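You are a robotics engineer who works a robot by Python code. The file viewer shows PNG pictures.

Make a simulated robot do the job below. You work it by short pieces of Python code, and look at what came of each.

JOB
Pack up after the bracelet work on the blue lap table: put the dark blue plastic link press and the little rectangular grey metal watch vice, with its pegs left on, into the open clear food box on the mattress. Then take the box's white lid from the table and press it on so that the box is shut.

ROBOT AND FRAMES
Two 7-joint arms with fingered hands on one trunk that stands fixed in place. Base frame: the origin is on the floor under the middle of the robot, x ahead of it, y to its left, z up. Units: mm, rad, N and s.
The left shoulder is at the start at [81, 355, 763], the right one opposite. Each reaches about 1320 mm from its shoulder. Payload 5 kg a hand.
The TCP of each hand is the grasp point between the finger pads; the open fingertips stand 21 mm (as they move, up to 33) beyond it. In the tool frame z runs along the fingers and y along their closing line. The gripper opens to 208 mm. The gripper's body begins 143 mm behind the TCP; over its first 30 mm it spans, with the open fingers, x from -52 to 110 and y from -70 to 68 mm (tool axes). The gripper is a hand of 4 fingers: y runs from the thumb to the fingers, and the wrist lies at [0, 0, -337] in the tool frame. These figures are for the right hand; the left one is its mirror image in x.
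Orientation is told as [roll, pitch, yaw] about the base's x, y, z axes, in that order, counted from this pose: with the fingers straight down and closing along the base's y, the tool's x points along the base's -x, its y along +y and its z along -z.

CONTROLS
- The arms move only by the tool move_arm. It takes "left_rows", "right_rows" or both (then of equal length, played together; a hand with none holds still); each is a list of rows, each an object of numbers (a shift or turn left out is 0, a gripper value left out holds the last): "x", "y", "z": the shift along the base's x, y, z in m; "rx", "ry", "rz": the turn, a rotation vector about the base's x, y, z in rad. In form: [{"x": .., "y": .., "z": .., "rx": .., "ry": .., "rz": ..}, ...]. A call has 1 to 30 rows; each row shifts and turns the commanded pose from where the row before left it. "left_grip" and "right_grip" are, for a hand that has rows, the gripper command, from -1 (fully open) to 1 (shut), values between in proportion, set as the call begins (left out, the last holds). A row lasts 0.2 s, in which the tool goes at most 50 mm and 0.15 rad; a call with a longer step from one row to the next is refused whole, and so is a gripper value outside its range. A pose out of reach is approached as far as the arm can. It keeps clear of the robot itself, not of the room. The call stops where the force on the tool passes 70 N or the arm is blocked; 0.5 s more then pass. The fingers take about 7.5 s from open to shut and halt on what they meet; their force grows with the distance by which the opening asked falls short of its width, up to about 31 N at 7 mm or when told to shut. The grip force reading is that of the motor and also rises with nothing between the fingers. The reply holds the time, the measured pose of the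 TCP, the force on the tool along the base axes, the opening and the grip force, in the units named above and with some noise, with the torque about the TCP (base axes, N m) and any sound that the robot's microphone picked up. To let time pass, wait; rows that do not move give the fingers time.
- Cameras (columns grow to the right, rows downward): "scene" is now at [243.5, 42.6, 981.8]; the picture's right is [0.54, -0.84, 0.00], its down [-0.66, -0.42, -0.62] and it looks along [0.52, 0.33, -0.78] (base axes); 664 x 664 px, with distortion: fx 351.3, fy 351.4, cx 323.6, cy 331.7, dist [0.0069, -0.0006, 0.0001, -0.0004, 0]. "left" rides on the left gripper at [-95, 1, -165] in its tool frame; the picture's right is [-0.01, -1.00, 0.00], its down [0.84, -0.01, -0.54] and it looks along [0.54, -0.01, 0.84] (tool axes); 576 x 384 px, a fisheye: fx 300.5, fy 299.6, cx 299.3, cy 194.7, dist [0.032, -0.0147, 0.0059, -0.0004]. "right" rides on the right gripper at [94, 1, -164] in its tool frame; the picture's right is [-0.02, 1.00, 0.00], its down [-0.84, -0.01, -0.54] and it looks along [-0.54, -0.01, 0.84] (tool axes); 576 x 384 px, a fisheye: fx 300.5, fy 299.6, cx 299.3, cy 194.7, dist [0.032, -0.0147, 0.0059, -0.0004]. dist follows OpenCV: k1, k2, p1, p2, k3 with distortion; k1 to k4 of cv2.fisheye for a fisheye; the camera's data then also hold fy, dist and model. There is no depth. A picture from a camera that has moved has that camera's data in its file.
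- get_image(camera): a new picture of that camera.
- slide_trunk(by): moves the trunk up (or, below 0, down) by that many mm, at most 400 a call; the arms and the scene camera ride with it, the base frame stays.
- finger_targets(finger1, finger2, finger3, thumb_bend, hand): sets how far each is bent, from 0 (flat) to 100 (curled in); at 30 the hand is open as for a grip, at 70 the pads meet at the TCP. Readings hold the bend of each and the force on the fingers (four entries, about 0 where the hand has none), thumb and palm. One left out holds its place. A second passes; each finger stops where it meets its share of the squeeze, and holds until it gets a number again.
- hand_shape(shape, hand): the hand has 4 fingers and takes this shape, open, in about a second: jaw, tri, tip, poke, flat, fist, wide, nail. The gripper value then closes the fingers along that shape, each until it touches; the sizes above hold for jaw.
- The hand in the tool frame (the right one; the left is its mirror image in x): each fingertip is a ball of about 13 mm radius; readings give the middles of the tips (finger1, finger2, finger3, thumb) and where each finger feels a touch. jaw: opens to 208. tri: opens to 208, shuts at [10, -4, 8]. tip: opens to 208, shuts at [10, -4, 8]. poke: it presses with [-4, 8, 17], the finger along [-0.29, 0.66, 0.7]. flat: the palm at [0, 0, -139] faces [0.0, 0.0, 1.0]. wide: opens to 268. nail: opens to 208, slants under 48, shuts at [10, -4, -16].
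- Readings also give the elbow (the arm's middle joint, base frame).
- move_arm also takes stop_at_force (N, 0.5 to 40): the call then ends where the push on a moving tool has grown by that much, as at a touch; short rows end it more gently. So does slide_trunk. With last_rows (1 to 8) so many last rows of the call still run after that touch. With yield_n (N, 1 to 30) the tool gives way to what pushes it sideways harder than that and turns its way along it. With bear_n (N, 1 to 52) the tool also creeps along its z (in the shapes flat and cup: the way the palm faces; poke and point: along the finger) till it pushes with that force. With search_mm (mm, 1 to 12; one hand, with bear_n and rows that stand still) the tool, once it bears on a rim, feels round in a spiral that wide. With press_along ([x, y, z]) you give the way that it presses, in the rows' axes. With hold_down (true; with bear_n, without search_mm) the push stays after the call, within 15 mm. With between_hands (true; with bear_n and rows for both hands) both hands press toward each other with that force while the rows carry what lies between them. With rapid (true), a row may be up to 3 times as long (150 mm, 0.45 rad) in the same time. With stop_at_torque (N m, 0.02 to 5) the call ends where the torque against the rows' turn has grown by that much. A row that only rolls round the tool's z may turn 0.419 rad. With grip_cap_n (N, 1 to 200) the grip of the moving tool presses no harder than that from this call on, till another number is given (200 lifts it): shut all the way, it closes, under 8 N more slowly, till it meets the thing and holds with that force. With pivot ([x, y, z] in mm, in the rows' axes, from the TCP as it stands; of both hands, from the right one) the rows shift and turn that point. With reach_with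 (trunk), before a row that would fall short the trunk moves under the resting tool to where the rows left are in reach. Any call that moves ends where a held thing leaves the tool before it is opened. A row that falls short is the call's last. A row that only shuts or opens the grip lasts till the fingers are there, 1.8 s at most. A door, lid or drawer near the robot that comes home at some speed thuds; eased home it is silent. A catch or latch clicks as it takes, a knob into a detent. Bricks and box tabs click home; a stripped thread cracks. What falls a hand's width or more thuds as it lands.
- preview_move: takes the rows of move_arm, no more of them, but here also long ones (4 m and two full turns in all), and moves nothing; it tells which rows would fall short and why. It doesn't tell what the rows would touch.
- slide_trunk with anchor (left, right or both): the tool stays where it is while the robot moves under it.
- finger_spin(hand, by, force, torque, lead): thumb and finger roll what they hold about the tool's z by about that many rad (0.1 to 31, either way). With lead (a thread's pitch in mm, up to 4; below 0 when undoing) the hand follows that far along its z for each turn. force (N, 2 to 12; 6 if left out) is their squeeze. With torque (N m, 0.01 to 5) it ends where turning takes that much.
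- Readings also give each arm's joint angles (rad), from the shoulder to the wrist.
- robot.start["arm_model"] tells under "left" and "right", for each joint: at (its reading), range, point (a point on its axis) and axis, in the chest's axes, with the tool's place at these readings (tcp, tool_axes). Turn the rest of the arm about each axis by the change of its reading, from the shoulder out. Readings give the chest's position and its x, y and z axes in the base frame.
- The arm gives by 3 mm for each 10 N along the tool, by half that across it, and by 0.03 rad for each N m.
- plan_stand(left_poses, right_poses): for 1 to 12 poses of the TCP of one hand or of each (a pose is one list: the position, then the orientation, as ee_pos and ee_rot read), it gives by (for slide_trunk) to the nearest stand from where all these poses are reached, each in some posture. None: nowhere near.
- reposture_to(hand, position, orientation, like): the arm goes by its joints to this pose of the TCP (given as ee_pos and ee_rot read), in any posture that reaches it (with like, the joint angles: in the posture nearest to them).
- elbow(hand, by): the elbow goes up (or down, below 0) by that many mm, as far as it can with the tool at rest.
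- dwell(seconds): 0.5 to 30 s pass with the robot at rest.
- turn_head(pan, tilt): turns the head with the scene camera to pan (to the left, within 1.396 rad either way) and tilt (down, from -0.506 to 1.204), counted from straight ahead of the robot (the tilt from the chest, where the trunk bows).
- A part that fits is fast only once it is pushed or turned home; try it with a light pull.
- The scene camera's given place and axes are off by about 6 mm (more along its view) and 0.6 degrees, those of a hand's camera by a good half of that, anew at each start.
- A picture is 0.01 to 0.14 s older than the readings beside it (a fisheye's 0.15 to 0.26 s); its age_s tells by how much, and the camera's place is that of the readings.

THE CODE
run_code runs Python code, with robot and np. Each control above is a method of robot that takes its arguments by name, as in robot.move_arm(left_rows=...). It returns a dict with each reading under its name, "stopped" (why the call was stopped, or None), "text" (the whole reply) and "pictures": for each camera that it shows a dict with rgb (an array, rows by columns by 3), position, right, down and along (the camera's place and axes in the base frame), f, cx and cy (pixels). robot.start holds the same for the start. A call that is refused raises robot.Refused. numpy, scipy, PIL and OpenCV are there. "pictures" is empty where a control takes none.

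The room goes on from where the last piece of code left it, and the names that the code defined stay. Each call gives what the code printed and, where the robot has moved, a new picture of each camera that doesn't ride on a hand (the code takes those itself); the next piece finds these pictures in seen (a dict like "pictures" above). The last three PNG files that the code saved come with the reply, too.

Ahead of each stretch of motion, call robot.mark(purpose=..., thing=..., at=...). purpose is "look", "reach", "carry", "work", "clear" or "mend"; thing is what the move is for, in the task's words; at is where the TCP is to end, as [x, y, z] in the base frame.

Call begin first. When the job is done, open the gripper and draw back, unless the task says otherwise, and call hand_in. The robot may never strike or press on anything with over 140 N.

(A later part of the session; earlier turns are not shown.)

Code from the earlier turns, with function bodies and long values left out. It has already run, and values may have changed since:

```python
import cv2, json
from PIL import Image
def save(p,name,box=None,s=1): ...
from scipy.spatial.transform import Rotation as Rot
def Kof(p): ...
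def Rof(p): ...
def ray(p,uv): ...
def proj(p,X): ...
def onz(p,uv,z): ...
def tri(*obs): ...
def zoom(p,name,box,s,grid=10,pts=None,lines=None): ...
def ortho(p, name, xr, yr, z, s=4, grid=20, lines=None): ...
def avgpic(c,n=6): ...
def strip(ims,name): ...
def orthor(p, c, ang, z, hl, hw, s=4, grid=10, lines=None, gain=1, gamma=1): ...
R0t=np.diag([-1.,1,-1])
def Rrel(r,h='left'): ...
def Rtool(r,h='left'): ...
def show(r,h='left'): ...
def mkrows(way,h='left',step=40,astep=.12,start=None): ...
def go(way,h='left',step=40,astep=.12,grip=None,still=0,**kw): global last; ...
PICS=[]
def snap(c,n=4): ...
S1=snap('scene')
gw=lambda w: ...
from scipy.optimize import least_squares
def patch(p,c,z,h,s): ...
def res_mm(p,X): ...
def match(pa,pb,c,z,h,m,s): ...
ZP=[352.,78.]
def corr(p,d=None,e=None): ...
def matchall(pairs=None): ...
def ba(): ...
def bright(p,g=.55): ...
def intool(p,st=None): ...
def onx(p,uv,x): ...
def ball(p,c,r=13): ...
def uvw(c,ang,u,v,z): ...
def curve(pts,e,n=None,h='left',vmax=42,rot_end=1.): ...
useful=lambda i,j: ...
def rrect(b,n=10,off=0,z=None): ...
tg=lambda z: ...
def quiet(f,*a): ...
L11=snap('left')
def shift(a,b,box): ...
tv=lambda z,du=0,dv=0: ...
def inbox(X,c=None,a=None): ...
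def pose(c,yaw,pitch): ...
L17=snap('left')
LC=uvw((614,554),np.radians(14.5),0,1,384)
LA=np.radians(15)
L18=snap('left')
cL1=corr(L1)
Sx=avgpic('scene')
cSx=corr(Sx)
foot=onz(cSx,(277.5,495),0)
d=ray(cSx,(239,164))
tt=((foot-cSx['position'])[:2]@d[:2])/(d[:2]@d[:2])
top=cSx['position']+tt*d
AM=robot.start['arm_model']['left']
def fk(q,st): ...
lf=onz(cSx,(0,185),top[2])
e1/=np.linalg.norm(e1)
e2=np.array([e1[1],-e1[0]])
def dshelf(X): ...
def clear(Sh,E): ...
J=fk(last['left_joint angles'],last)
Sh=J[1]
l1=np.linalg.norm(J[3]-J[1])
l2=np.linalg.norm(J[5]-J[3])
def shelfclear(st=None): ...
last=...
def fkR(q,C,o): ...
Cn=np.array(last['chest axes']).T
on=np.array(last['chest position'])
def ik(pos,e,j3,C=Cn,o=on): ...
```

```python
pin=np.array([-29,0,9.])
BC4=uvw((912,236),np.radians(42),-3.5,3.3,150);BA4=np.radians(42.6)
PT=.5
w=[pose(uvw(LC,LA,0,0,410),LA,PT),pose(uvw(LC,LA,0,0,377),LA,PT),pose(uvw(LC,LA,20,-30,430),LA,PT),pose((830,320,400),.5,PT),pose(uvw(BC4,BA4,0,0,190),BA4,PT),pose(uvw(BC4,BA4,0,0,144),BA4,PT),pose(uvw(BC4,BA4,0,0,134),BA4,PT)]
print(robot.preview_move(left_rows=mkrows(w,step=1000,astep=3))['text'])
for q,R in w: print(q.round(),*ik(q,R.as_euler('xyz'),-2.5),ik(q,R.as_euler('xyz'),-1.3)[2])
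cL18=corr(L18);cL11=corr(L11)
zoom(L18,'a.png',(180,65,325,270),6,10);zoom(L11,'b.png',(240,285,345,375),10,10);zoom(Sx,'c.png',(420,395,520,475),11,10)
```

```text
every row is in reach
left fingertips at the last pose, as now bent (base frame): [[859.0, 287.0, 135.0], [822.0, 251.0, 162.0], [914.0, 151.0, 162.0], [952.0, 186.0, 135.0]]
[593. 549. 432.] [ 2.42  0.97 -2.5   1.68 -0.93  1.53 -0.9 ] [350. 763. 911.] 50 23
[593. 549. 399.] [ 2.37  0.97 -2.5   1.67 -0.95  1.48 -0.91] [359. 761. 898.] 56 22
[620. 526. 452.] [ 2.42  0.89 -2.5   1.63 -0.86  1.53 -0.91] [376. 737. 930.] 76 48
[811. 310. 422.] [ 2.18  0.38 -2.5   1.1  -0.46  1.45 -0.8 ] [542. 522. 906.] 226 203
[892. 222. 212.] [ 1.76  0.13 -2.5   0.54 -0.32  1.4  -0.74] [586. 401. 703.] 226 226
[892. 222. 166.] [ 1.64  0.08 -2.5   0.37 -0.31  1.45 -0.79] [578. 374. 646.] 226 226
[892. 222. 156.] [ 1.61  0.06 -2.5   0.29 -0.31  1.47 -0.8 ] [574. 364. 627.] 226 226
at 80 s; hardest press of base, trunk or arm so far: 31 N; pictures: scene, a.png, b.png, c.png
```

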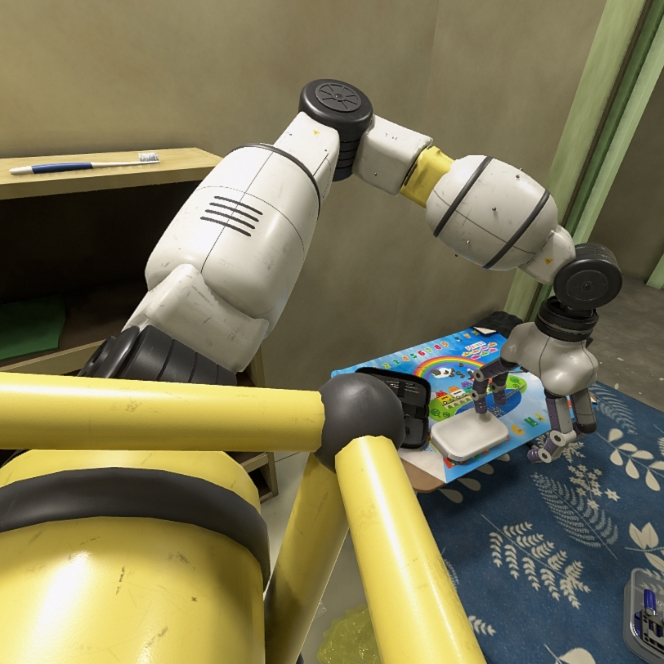

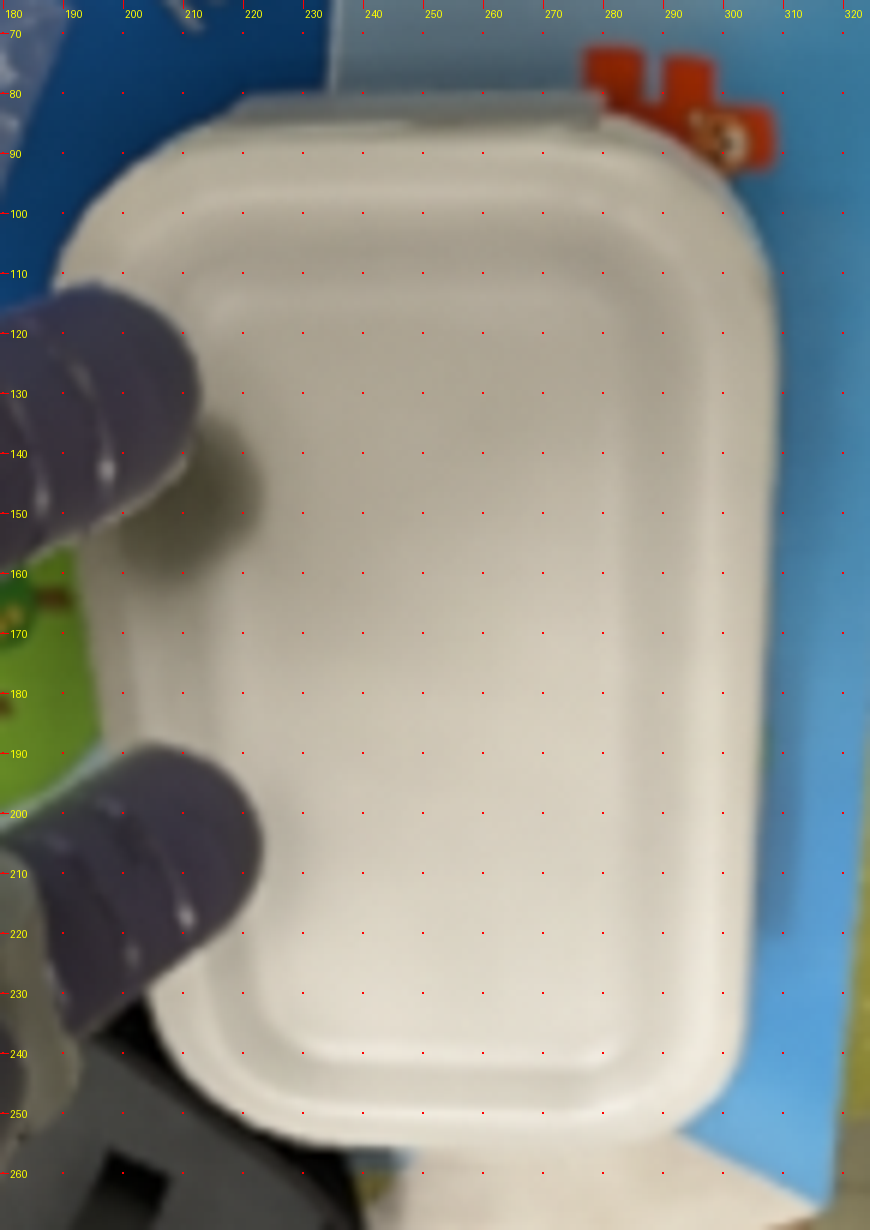

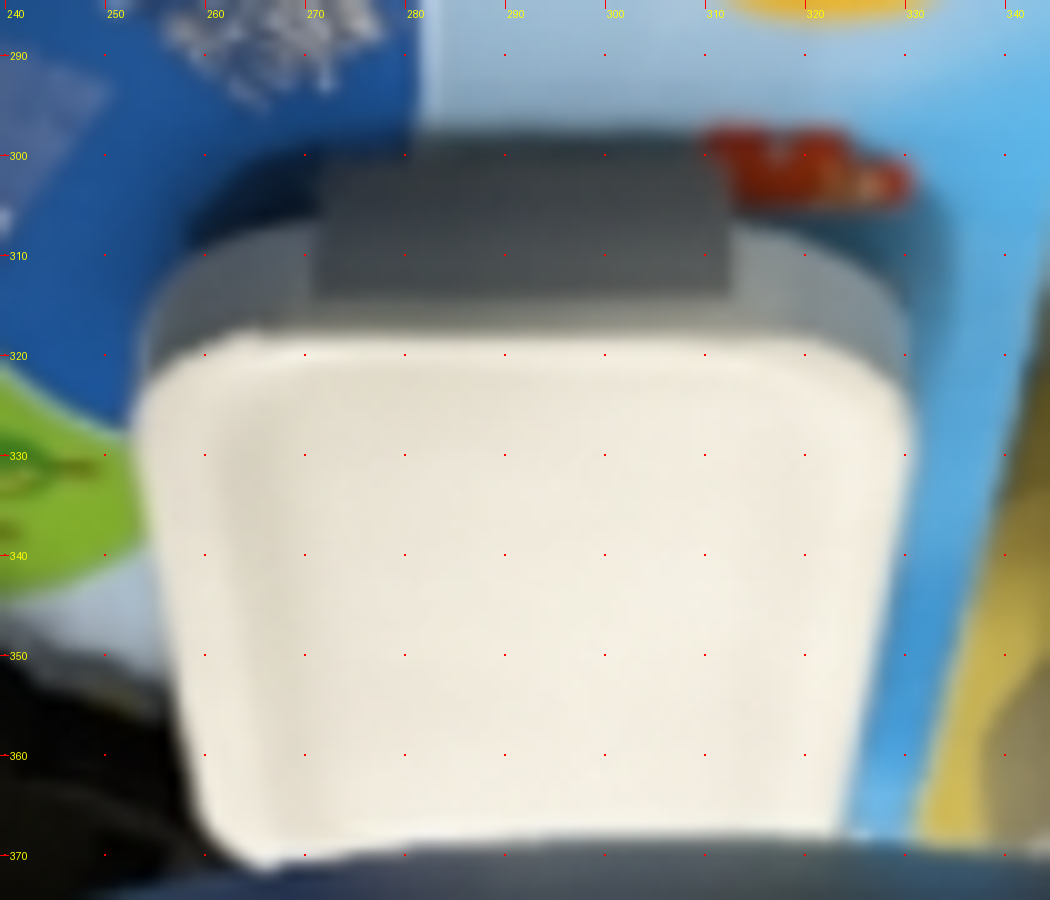

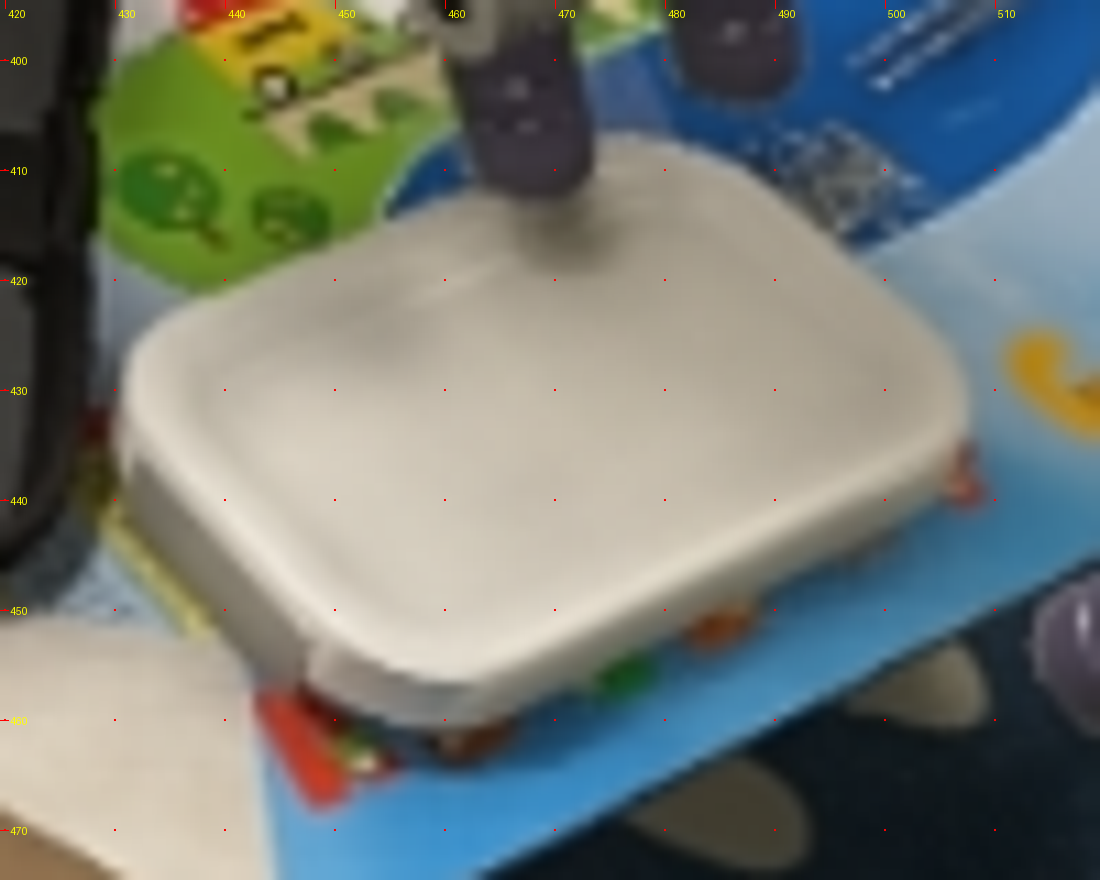

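```python
def onu(p,uv,c,a,u):
    n=np.array([np.cos(a),np.sin(a),0]);d=ray(p,uv);X=p['position']+d*(u-(p['position']-c)@n)/(d@n);return inbox(X,c,a)[0]
for n,uv,u in [('tab bottom',(291,299),88),('tab top L',(270.7,314.5),88),('tab top R',(312.7,314.5),88),('skirt bottom',(270,306.5),85.5),('skirt bottom R',(313.5,306.7),85.5),('top',(291,320),82),('far top',(291,368),-82)]: print(n,onu(cL11,uv,LC,LA,u))
print(inbox(tri((cL11,(312.7,314.5)),(cL18,(279.5,85.5)),(cL1,(255.3,187.7)))[0],LC,LA),inbox(tri((cL11,(270.7,314.5)),(cL18,(217,84.7)),(cL1,(213.7,185.3)))[0],LC,LA))
q,R=pose(uvw(LC,LA,0,0,405),LA,PT)
robot.mark(purpose='reach',thing="box's white lid",at=pose(uvw(LC,LA,0,0,377),LA,PT)[0].tolist())
rows=curve([q],R,n=10,rot_end=.75)
pp=np.array(last['left_ee_pos']);RR=Rrel(last);cl=[]
for r_ in rows:
    pp=pp+1000*np.array([r_[k] for k in 'xyz']);RR=Rot.from_rotvec([r_['r'+k] for k in 'xyz'])*RR
    cl.append((ik(pp,RR.as_euler('xyz'),-2.5)[2],ik(pp,RR.as_euler('xyz'),-1.3)[2]))
print(cl)
if min(min(c) for c in cl)>15:
    last=robot.move_arm(left_rows=rows);show(last);print(shelfclear())
    L19=snap('left');save(L19,'a.png',None,2)
```

```text
tab bottom [ 88.    1.3 358.4]
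tab top L [ 88.   24.9 382.3]
tab top R [ 88.  -24.4 381.5]
skirt bottom [ 85.5  26.6 368.8]
skirt bottom R [ 85.5 -26.  368.2]
top [ 82.    1.  385.6]
far top [-8.200e+01 -3.000e-01  3.752e+02]
[[ 87.8 -25.  380.8]] [[ 88.4  23.6 382. ]]
[(39, 21), (42, 23), (47, 27), (53, 30), (59, 34), (65, 37), (72, 41), (62, 32), (55, 26), (51, 23)]
stopped None t 82.2
  ee_pos [591.4, 549.9, 426.6]
  ee_rot [0.004, 0.494, 0.268]
  contact_force [-0.1, 0.2, -1.3]
  moment [0.0, 0.04, 0.0]
  gripper_width 111.2
  gripper_force 0.1
  bend [48.0, 49.0, 49.0, 49.0]
  finger forces [0.0, 0.0, 0.0, 0.0, 0.0, 0.0]
  fingertips [[-29.2, 69.1, 8.5], [29.5, 67.8, 8.8], [29.2, -67.6, 8.0], [-29.3, -67.2, 8.0]]
  joint angles [2.187, 1.086, -2.149, 1.689, -1.077, 1.665, -0.798]
  elbow [335.6, 793.0, 838.5]
  left joints allow a turn about the tool's z of: [2.269, -3.84]
  trunk travel left (down, up): [-145.0, 476.0]
  chest position: [61.8, -0.4, 767.1]
  hardest press of base, trunk or arm so far: 31 N
  stops so far: 1
31
at 82 s; hardest press of base, trunk or arm so far: 31 N; pictures: scene, a.png
```

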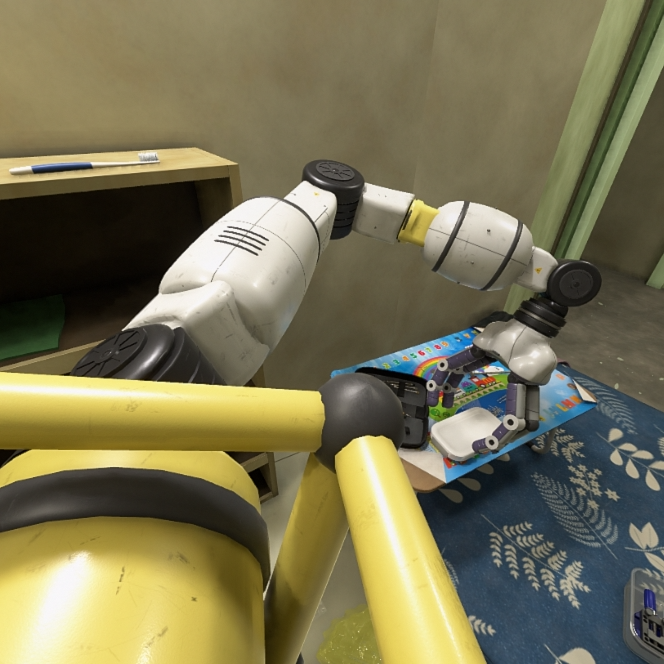

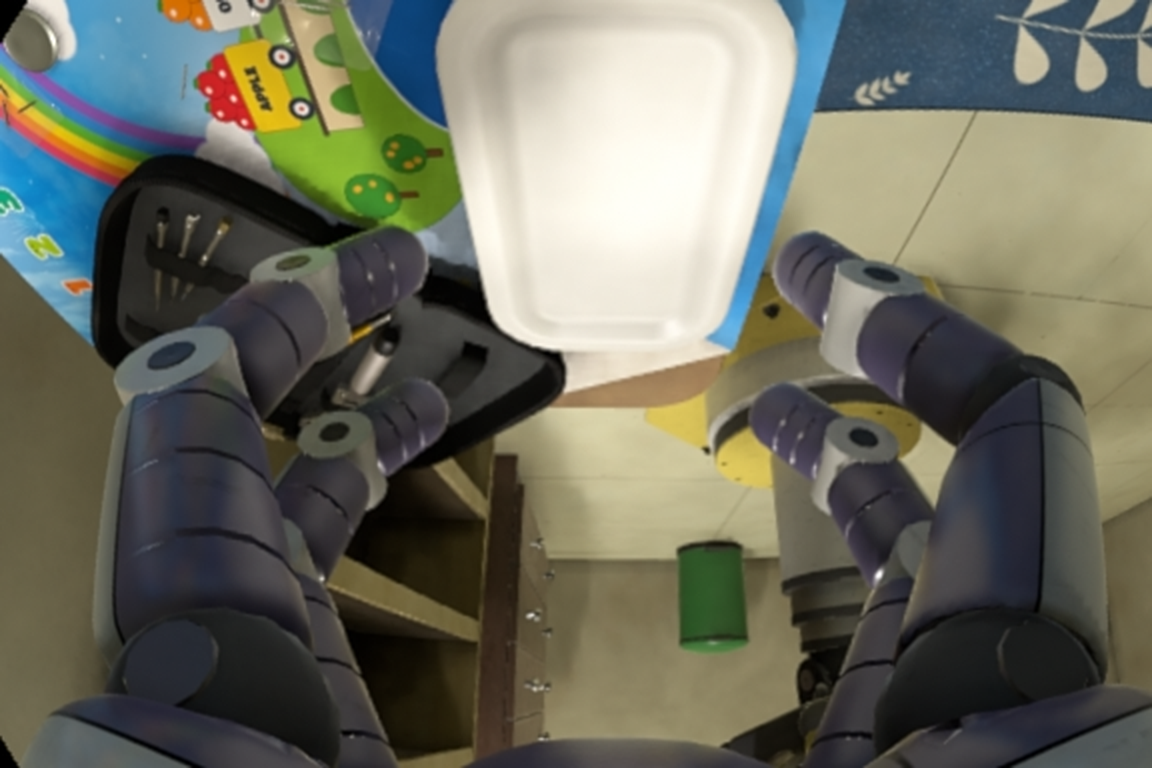

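```python
matchall(useful);quiet(ba)
cL19=corr(L19);cL18=corr(L18)
c=uvw(LC,LA,-40,40,0)
strip([orthor(p,c,LA,380,140,100,2.4,grid=20,gamma=.5) for p in (cL19,cL18,corr(S1))],'a.png')
strip([orthor(p,LC,LA,382,100,60,4) for p in (cL19,cL18)],'b.png')
print(inbox(np.array(last['left_fingertips'])@Rtool(last).T+last['left_ee_pos'],LC,LA))
t19=intool(cL19);print(t19['position'],proj(t19,[[-29,.9,9],[29,0,9]]))
```

```text
left [-1.1049e+00  9.8560e-01 -3.7141e+00  4.9000e-03 -1.9000e-03 -2.5000e-03]
planes [np.float64(360.28316621107706), np.float64(89.36765806148219)] [0.54318992 0.58380305]
25 left [-2.1419e+00  1.0207e+00  1.4010e-01  2.0000e-04  8.0000e-04 -5.0000e-04]
26 left [-4.9510e-01  3.0530e-01 -1.1855e+00 -1.8000e-03  1.0000e-04  1.0000e-03]

[[ -1.5  70.2 405.5]
 [-53.3  68.5 433.1]
 [-52.1 -66.9 433.2]
 [ -0.6 -66.1 405.4]]
[ -96.86535924    3.81128287 -170.52432881] [[301.52119059 131.07450466]
 [301.34769513 206.07116327]]
at 82 s; hardest press of base, trunk or arm so far: 31 N; pictures: a.png, b.png
```

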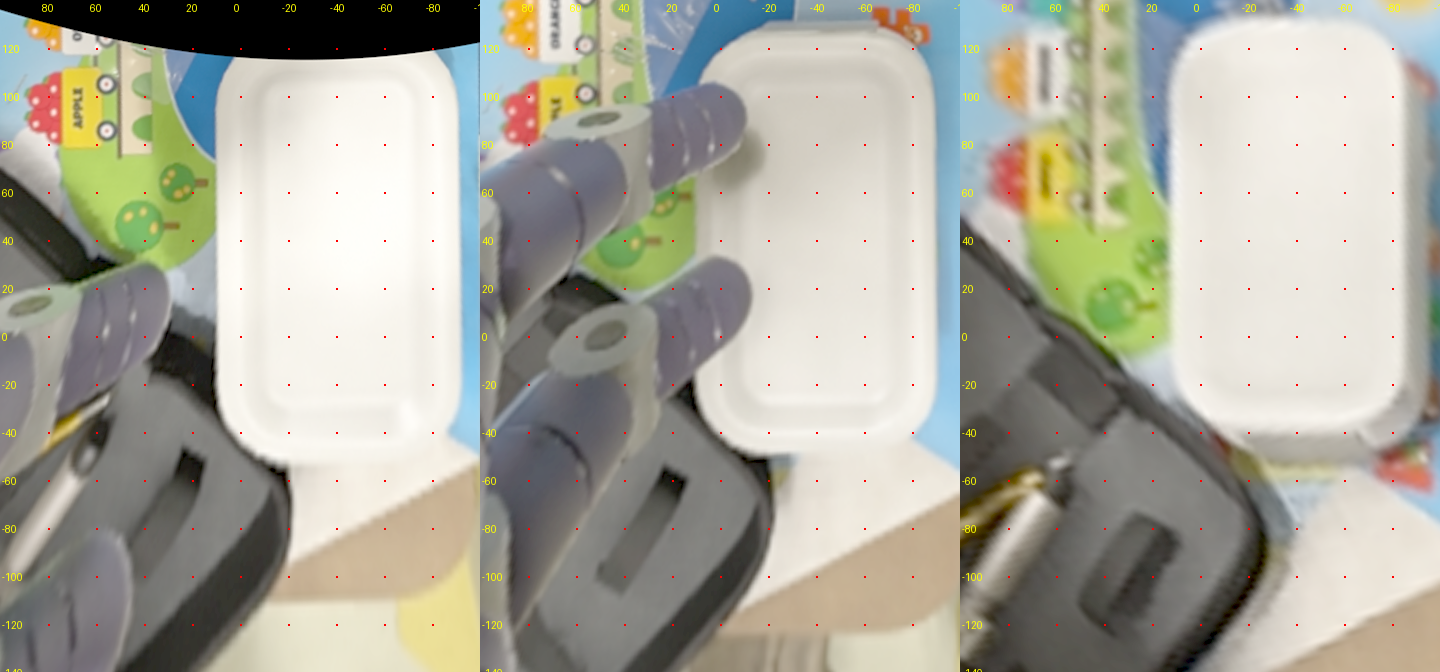

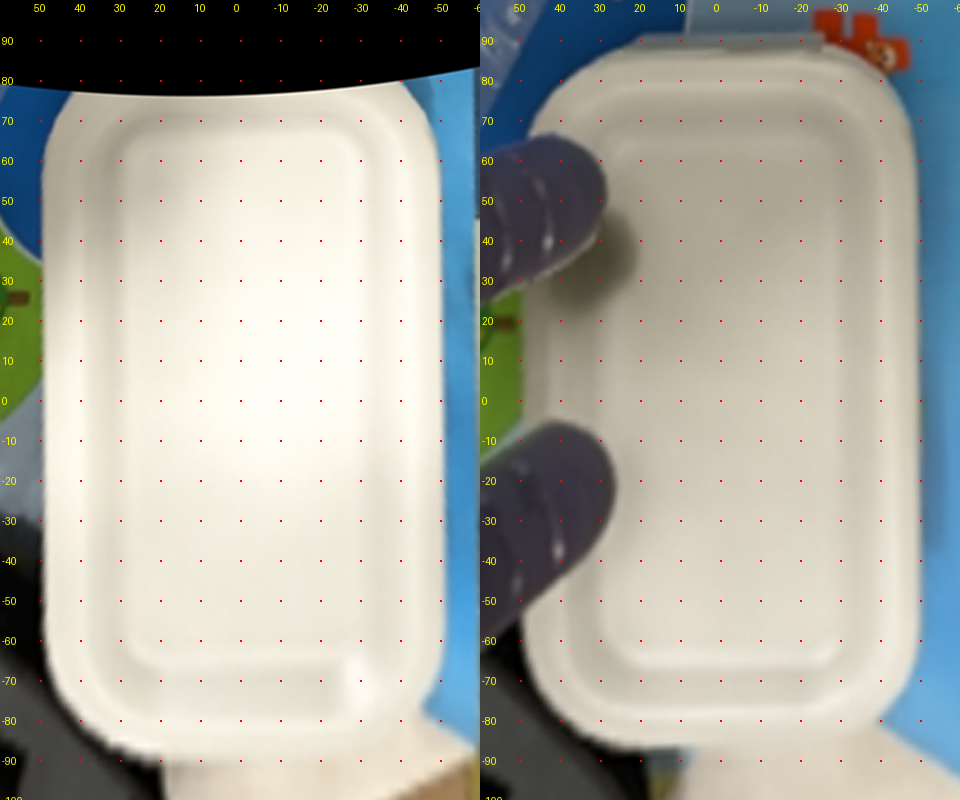

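```python
q,R=pose(uvw(LC,LA,1,-2,378.3),LA,PT)
go([(q+[0,0,5],R),(q,None)],step=8);print(shelfclear())
L20=snap('left',3)
ok=last['stopped'] is None and max(last['left_finger forces'])<1.5
if ok:
    last=robot.move_arm(left_rows=[{}]*2,left_grip=1);show(last)
Lc=avgpic('left',4);Lc['cam']='left';Lc['state']=last
strip([Image.fromarray(L20['rgb']),Image.fromarray(Lc['rgb'])],'a.png')
s=avgpic('scene',4);zoom(s,'c.png',(400,360,540,480),8,20)
```

```text
stopped None t 83.4
  ee_pos [595.0, 546.4, 399.7]
  ee_rot [-0.002, 0.508, 0.256]
  contact_force [-0.3, 0.7, -0.2]
  moment [0.04, 0.02, -0.03]
  gripper_width 111.2
  gripper_force 0.0
  bend [48.0, 49.0, 49.0, 49.0]
  finger forces [0.0, 0.0, 0.1, 0.1, 0.1, 0.1]
  fingertips [[-29.2, 69.1, 8.5], [29.5, 67.8, 8.8], [29.2, -67.6, 8.0], [-29.3, -67.2, 8.0]]
  joint angles [2.138, 1.065, -2.147, 1.663, -1.084, 1.639, -0.824]
  elbow [347.7, 785.0, 831.1]
  left joints allow a turn about the tool's z of: [2.269, -3.84]
  trunk travel left (down, up): [-145.0, 476.0]
  chest position: [61.5, -0.4, 767.3]
  hardest press of base, trunk or arm so far: 31 N
  stops so far: 1
40
stopped None t 87.5
  ee_pos [595.0, 546.5, 399.6]
  ee_rot [-0.002, 0.506, 0.257]
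  contact_force [0.0, -0.3, -0.3]
  moment [-0.01, 0.02, -0.01]
  gripper_width 59.2
  gripper_force 21.7
  bend [52.0, 71.0, 71.0, 53.0]
  finger forces [19.8, 0.1, 0.0, 0.1, 19.8, 0.1]
  fingertips [[-29.4, 59.6, 8.5], [28.9, 8.6, 7.5], [29.1, -9.8, 6.9], [-28.6, -56.9, 7.5]]
  joint angles [2.14, 1.066, -2.147, 1.663, -1.084, 1.637, -0.824]
  elbow [347.7, 785.0, 831.1]
  left_mean force: [0.04, -0.07, -0.08]
  left_touch: [[-30.1, 50.8, 8.0], -, -, [-29.3, -47.5, 8.6]]
  right_mean force: [-0.01, -0.01, -0.17]
  left joints allow a turn about the tool's z of: [2.269, -3.84]
  trunk travel left (down, up): [-145.0, 476.0]
  chest position: [61.6, -0.4, 767.3]
  hardest press of base, trunk or arm so far: 31 N
  stops so far: 1
at 88 s; hardest press of base, trunk or arm so far: 31 N; pictures: scene, a.png, c.png
```

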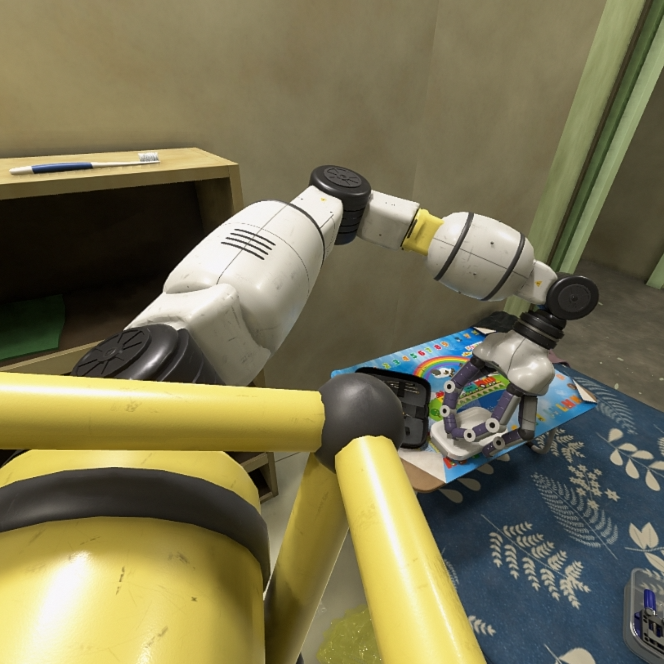

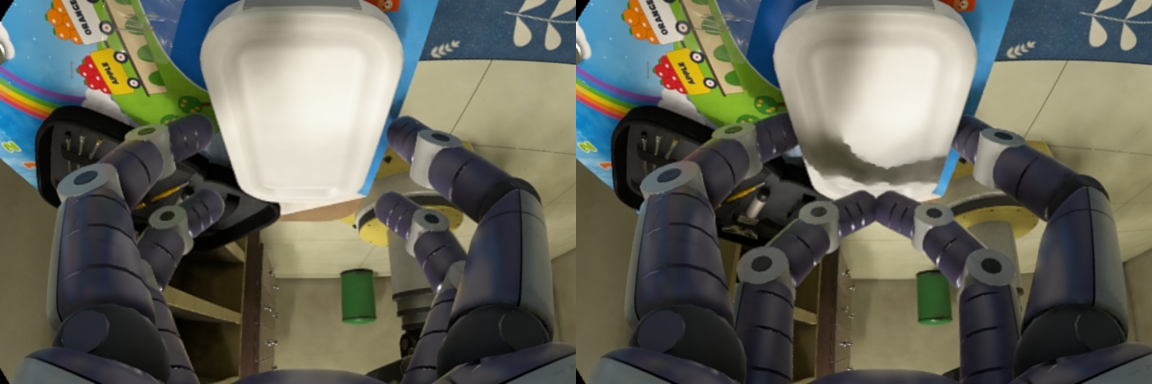

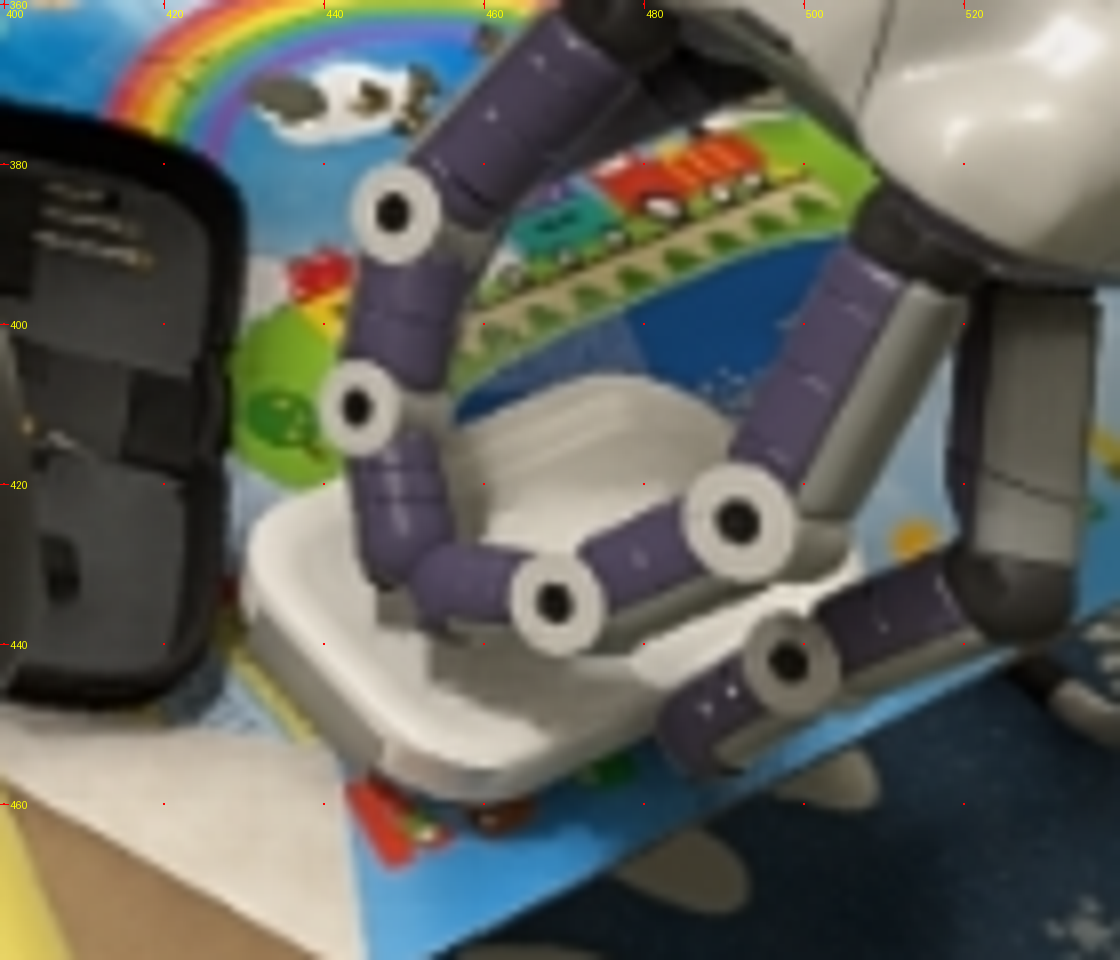

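```python
PICS.append(Lc);stLid=last
robot.mark(purpose='carry',thing="box's white lid",at=pose(uvw(BC4,BA4,0,0,160),BA4,PT)[0].tolist())
rows=[dict(z=.004),dict(z=.008,x=.001),dict(z=.012,x=.004,y=-.002),dict(z=.012,x=.008,y=-.006),dict(z=.008,x=.012,y=-.01)]
last=robot.move_arm(left_rows=rows);show(last);print(shelfclear())
p=avgpic('left',4)
strip([Image.fromarray(x['rgb']).crop((150,0,450,250)).resize((750,625),Image.BICUBIC) for x in (Lc,p)],'a.png')
```

```text
stopped None t 89.0
  ee_pos [620.2, 528.2, 444.7]
  ee_rot [0.001, 0.508, 0.257]
  contact_force [0.4, -0.9, -1.3]
  moment [0.04, 0.01, 0.0]
  gripper_width 58.6
  gripper_force 21.6
  bend [52.0, 71.0, 71.0, 53.0]
  finger forces [20.9, 0.1, 0.1, 0.1, 21.0, 0.1]
  fingertips [[-29.4, 59.6, 8.5], [28.9, 8.6, 7.5], [29.1, -9.8, 6.9], [-28.6, -56.9, 7.5]]
  joint angles [2.183, 1.011, -2.133, 1.618, -1.031, 1.686, -0.806]
  elbow [366.6, 769.5, 851.4]
  left_touch: [[-29.1, 49.7, 8.1], -, -, [-28.7, -47.4, 7.6]]
  left joints allow a turn about the tool's z of: [2.269, -3.84]
  trunk travel left (down, up): [-145.0, 476.0]
  chest position: [61.9, 0.6, 766.6]
  hardest press of base, trunk or arm so far: 31 N
  stops so far: 1
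56
at 89 s; hardest press of base, trunk or arm so far: 31 N; pictures: scene, a.png
```

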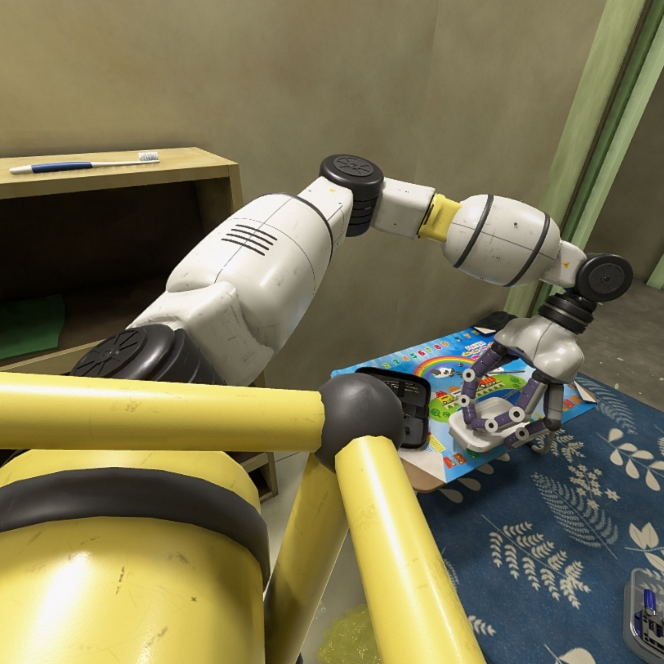

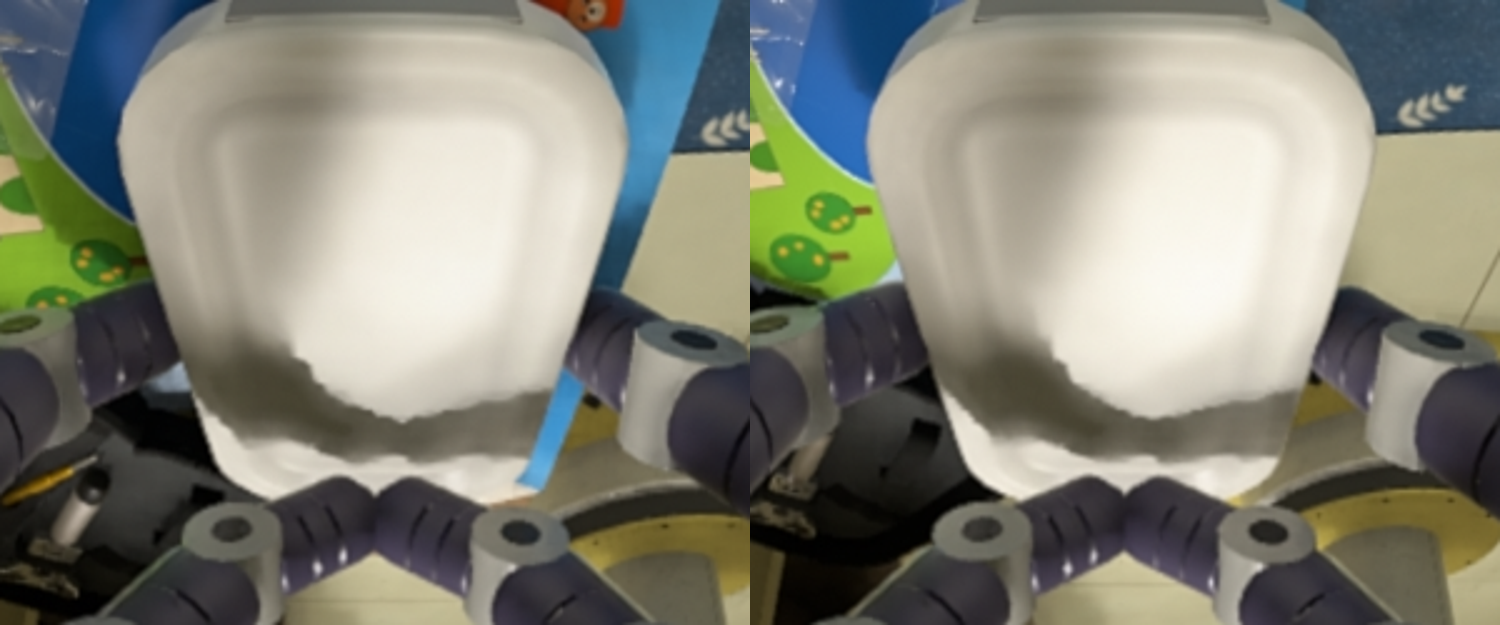

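```python
Lh=p
q,R=pose(uvw(BC4,BA4,0,-1.4,215),BA4-.004,.507)
rows=curve([(720,415,450),(825,295,380),q],R,vmax=36)
print(len(rows),robot.preview_move(left_rows=rows)['text'])
last=robot.move_arm(left_rows=rows);show(last)
if last['stopped'] is None:
    last=robot.slide_trunk(by=-30);show(last);print(last['right_ee_pos'],last['right_elbow'],last['chest axes'])
    last=robot.turn_head(pan=.4,tilt=.6)
L21=snap('left');S21=avgpic('scene');R21=avgpic('right');S21['cam']='scene';R21['cam']='right'
save(L21,'a.png',None,2);save(R21,'b.png',None,2)
```

```text
16 every row is in reach
left fingertips at the last pose, as now bent (base frame): [[868.0, 281.0, 216.0], [866.0, 209.0, 245.0], [879.0, 195.0, 245.0], [947.0, 194.0, 216.0]]
stopped None t 92.6
  ee_pos [891.3, 221.6, 236.7]
  ee_rot [-0.001, 0.513, 0.738]
  contact_force [0.7, -0.1, -1.0]
  moment [0.02, -0.02, 0.0]
  gripper_width 58.6
  gripper_force 21.8
  bend [52.0, 71.0, 71.0, 53.0]
  finger forces [20.9, 0.1, 0.1, 0.0, 20.9, 0.1]
  fingertips [[-29.4, 59.6, 8.5], [28.9, 8.6, 7.5], [29.1, -9.8, 6.9], [-28.6, -56.9, 7.5]]
  joint angles [1.689, 0.223, -2.018, 0.569, -0.787, 1.496, -0.618]
  elbow [577.1, 436.9, 684.3]
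  left_touch: [[-29.8, 50.3, 7.8], -, -, [-29.2, -46.6, 8.2]]
  left joints allow a turn about the tool's z of: [2.443, -3.665]
  trunk travel left (down, up): [-145.0, 476.0]
  chest position: [61.4, 0.2, 767.6]
  hardest press of base, trunk or arm so far: 31 N
  stops so far: 1
stopped None t 93.6
  ee_pos [893.9, 222.7, 207.7]
  ee_rot [-0.004, 0.502, 0.737]
  contact_force [-0.7, -0.6, 0.1]
  moment [-0.1, 0.04, 0.02]
  gripper_width 58.6
  gripper_force 22.4
  bend [52.0, 71.0, 71.0, 53.0]
  finger forces [20.9, 0.0, 0.1, 0.0, 20.9, 0.1]
  fingertips [[-29.4, 59.6, 8.5], [28.9, 8.6, 7.5], [29.1, -9.8, 6.9], [-28.6, -56.9, 7.5]]
  joint angles [1.632, 0.297, -1.625, 0.668, -1.162, 1.56, -0.508]
  elbow [577.8, 469.9, 622.2]
  left_touch: [[-29.4, 50.3, 8.6], -, -, [-29.0, -47.2, 9.1]]
  trunk travel left (down, up): [-115.0, 506.0]
  chest position: [73.5, -0.5, 738.1]
  hardest press of base, trunk or arm so far: 31 N
  stops so far: 1
[779.5, 1.1, 483.7] [596.9, -422.4, 710.9] [[0.9587, 0.0, -0.2845], [0.0, 1.0, 0.0], [0.2845, 0.0, 0.9587]]
at 95 s; hardest press of base, trunk or arm so far: 31 N; pictures: scene, a.png, b.png
```

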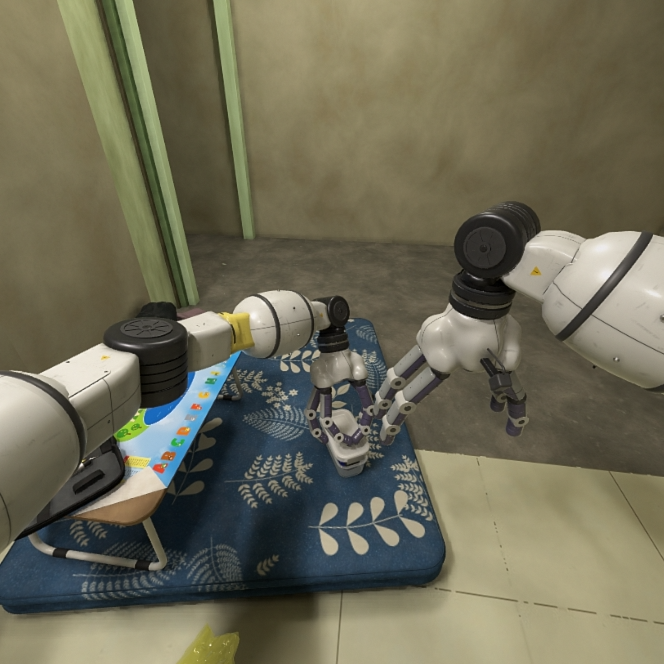

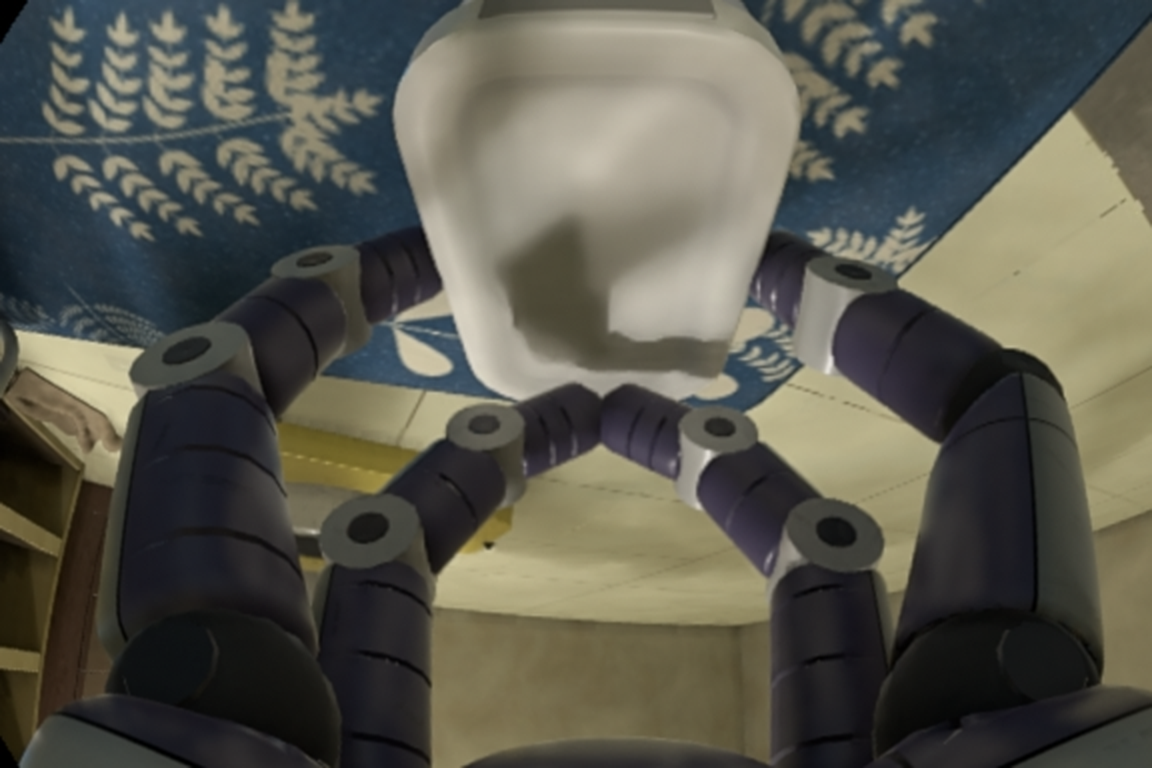

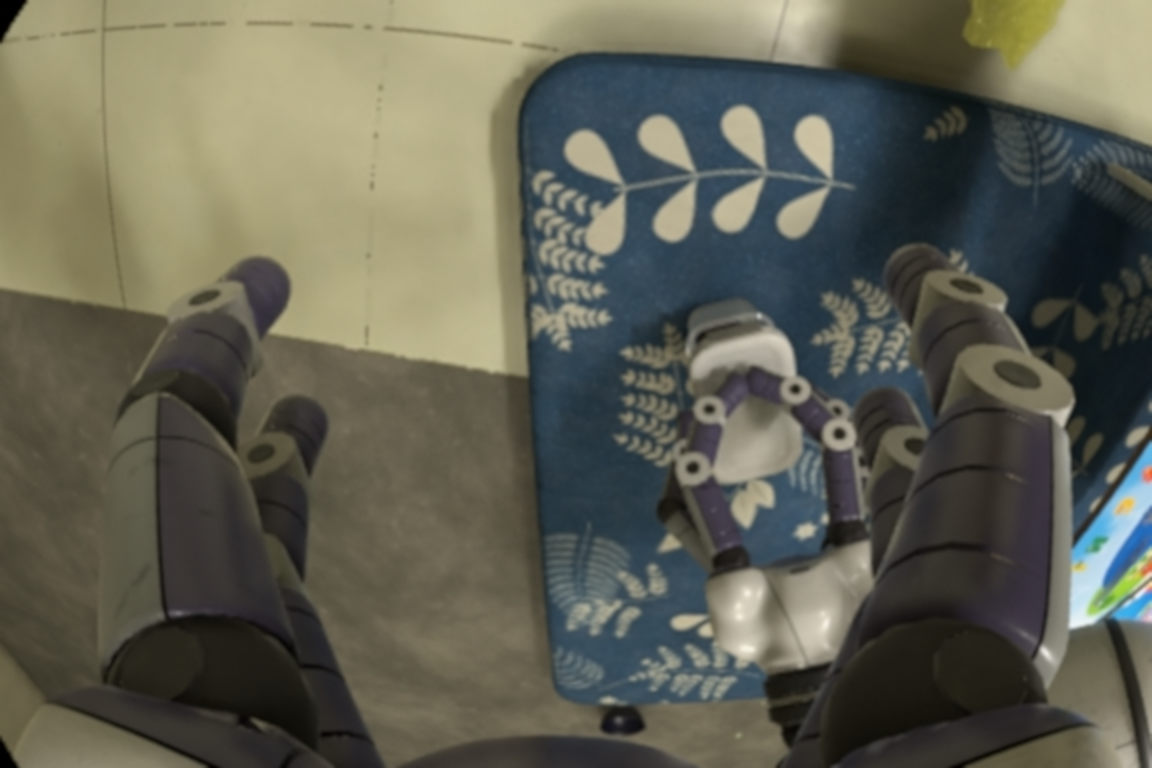

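```python
matchall(useful);quiet(ba)
def pnp(p,refs,z,xs,ys,h=14,m=6,s=1,pri=(3,.01)):
    cp=corr(p);X=[];U=[]
    for r in refs:
        for x in xs:
            for y in ys:
                mm=match(r,cp,(x,y),z,h,m,s)
                if mm:X.append((x,y,z));U.append(mm[1])
    X=np.array(X);U=np.array(U);sg=np.r_[[pri[0]]*3,[pri[1]]*3]
    f=lambda e:np.r_[(proj(corr(p,None,e*sg),X)-U).ravel()/.3,e]
    r=least_squares(f,p.get('e',np.zeros(6))/sg,loss='soft_l1');print('pnp',len(X),'rms px',round(float(np.median(np.abs(f(r.x)[:-6]))*.3),3),(r.x*sg).round(4))
    return corr(p,None,r.x*sg)
cL17=corr(L17);zm=ZP[1]
gx=range(650,1100,14);gy=range(0,520,14)
cL21=pnp(L21,[cL17],zm,gx,gy)
cR21=pnp(R21,[cL17],zm,gx[::2],gy[::2],24,12,.7,(5,.015));cS21=pnp(S21,[cL17],zm,gx[::2],gy[::2],28,16,.5,(5,.015))
cLc=pnp(Lc,[corr(L18)],ZP[0],range(500,800,12),range(450,850,12))
def edges(p,c,a,z,lst):
    out=[]
    for (u0,v0),(du,dv) in lst:
        ts=np.arange(-7,7,.1);X=np.array([uvw(c,a,u0+du*t+dv*k,v0+dv*t+du*k,z) for k in (-2,0,2) for t in ts]).reshape(3,-1,3)
        uv=proj(p,X).astype(np.float32);g=cv2.remap(p['rgb'].astype(np.float32),uv[...,0],uv[...,1],cv2.INTER_CUBIC).mean(0)[:,0]
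        from scipy.ndimage import gaussian_filter1d
        d=gaussian_filter1d(g,5,order=1);t=ts[d.argmin()];out.append(round(float((u0+du*t) if du else (v0+dv*t)),1))
    return out
def sides(p,c,a,z,hw,us): 
    l=edges(p,c,a,z,[((u,hw),(0,1)) for u in us]);r=edges(p,c,a,z,[((u,-hw),(0,-1)) for u in us]);print(' u',list(us),'\n L',l,'\n R',r,'\n mid',((np.array(l)+r)/2).round(1),'w',(np.array(l)-r).round(1))
print('box');sides(cL17,BC4,BA4,148.5,45,[50,40,30,20,-10,-30,-58]);print(edges(cL17,BC4,BA4,148.5,[((81,v),(1,0)) for v in(-8,0,15)]+[((-81,v),(-1,0)) for v in(-15,0,15)]))
print('lid on table');sides(cLc,LC,LA,382,49.5,[55,45,30,15,5]);sides(corr(L20),LC,LA,382,49.5,[55,45,30,15,5,-20,-50])
print('tab',inbox(onz(cLc,[(240,8.3),(358.5,9.3)],382),LC,LA))
zl=382-399.6+last['left_ee_pos'][2];print('lid in hand',zl, 'cam over lid',cLc['position'][2]-382,cL21['position'][2]-zl,cLc['along'][2],cL21['along'][2],cLc['right'][2],cL21['right'][2]);sides(cL21,BC4,BA4,zl,49.5,[55,45,30,15,5,-20,-45])
print('tab',inbox(onz(cL21,[(239,8.3),(357.5,9.3)],zl),BC4,BA4))
strip([orthor(p,BC4,BA4,z,105,60,4) for p,z in ((cL17,148.5),(cL21,zl))]+[orthor(cLc,LC,LA,382,105,60,4)],'a.png')
strip([orthor(p,BC4,BA4,z,120,65,3) for p,z in ((cR21,zl),(cR21,148.5),(cS21,zl),(cS21,148.5))],'b.png')
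strip([Image.fromarray(np.vstack([x['rgb'][0:30,215:385] for x in (Lc,Lh,L21)])).resize((170*8,720),Image.BICUBIC)],'c.png')
```

```text
left [-1.0955e+00  1.3092e+00 -3.8154e+00  4.9000e-03 -1.7000e-03 -2.3000e-03]
planes [np.float64(360.6359203327529), np.float64(89.8235549399518)] [0.46987656 0.51740358]
28 left [-1.0632e+00 -1.9580e-01 -3.0140e-01 -4.0000e-04  1.3000e-03 -1.0000e-04]
29 left [ 1.6839e+00 -1.9790e-01 -2.1060e-01 -2.0000e-04  1.0000e-03 -1.7000e-03]

pnp 94 rms px 0.045 [ 1.8682e+00 -9.1380e-01  2.0800e-02  1.3000e-03  1.8000e-03 -9.0000e-04]
pnp 33 rms px 0.075 [1.5730e+00 1.9435e+00 1.5690e-01 2.3000e-03 1.5000e-03 2.0000e-03]
pnp 36 rms px 0.046 [-2.4809e+00 -1.4488e+00  8.3330e-01  1.5000e-03 -2.9000e-03  1.5000e-03]
pnp 26 rms px 0.11 [-0.6897  0.5013 -0.0865 -0.0035  0.0027 -0.0008]
box
 u [50, 40, 30, 20, -10, -30, -58] 
 L [46.1, 46.2, 46.2, 46.0, 43.7, 45.9, 45.5] 
 R [-44.4, -44.2, -44.2, -44.1, -47.3, -43.2, -43.9] 
 mid [ 0.9  1.   1.   0.9 -1.8  1.3  0.8] w [90.5 90.4 90.4 90.1 91.  89.1 89.4]
[81.2, 81.0, 81.1, -82.2, -81.7, -81.9]
lid on table
 u [55, 45, 30, 15, 5] 
 L [51.2, 51.3, 51.2, 51.1, 51.1] 
 R [-49.6, -49.8, -50.0, -50.1, -50.2] 
 mid [0.8 0.8 0.6 0.5 0.4] w [100.8 101.1 101.2 101.2 101.3]
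 u [55, 45, 30, 15, 5, -20, -50] 
 L [49.9, 49.9, 49.8, 49.8, 49.7, 49.6, 49.5] 
 R [-50.5, -50.8, -51.0, -51.1, -51.2, -51.5, -51.6] 
 mid [-0.3 -0.4 -0.6 -0.7 -0.8 -0.9 -1.1] w [100.4 100.7 100.8 100.9 100.9 101.1 101.1]
tab [[ 86.5  25.6 382. ]
 [ 86.5 -24.2 382. ]]
lid in hand 189.2 cam over lid 120.95756825656139 119.34907049100542 -0.4737224510316665 -0.4703781780768461 -0.003968810724398058 -0.002705587853491654
 u [55, 45, 30, 15, 5, -20, -45] 
 L [52.3, 52.4, 52.3, 52.4, 52.3, 52.0, 52.4] 
 R [-47.5, -47.5, -47.8, -47.9, -47.7, -46.8, -53.5] 
 mid [ 2.4  2.4  2.2  2.2  2.3  2.6 -0.6] w [ 99.8  99.9 100.1 100.3 100.   98.8 105.9]
tab [[ 87.7  27.  189.2]
 [ 87.6 -22.3 189.2]]
at 95 s; hardest press of base, trunk or arm so far: 31 N; pictures: a.png, b.png, c.png
```

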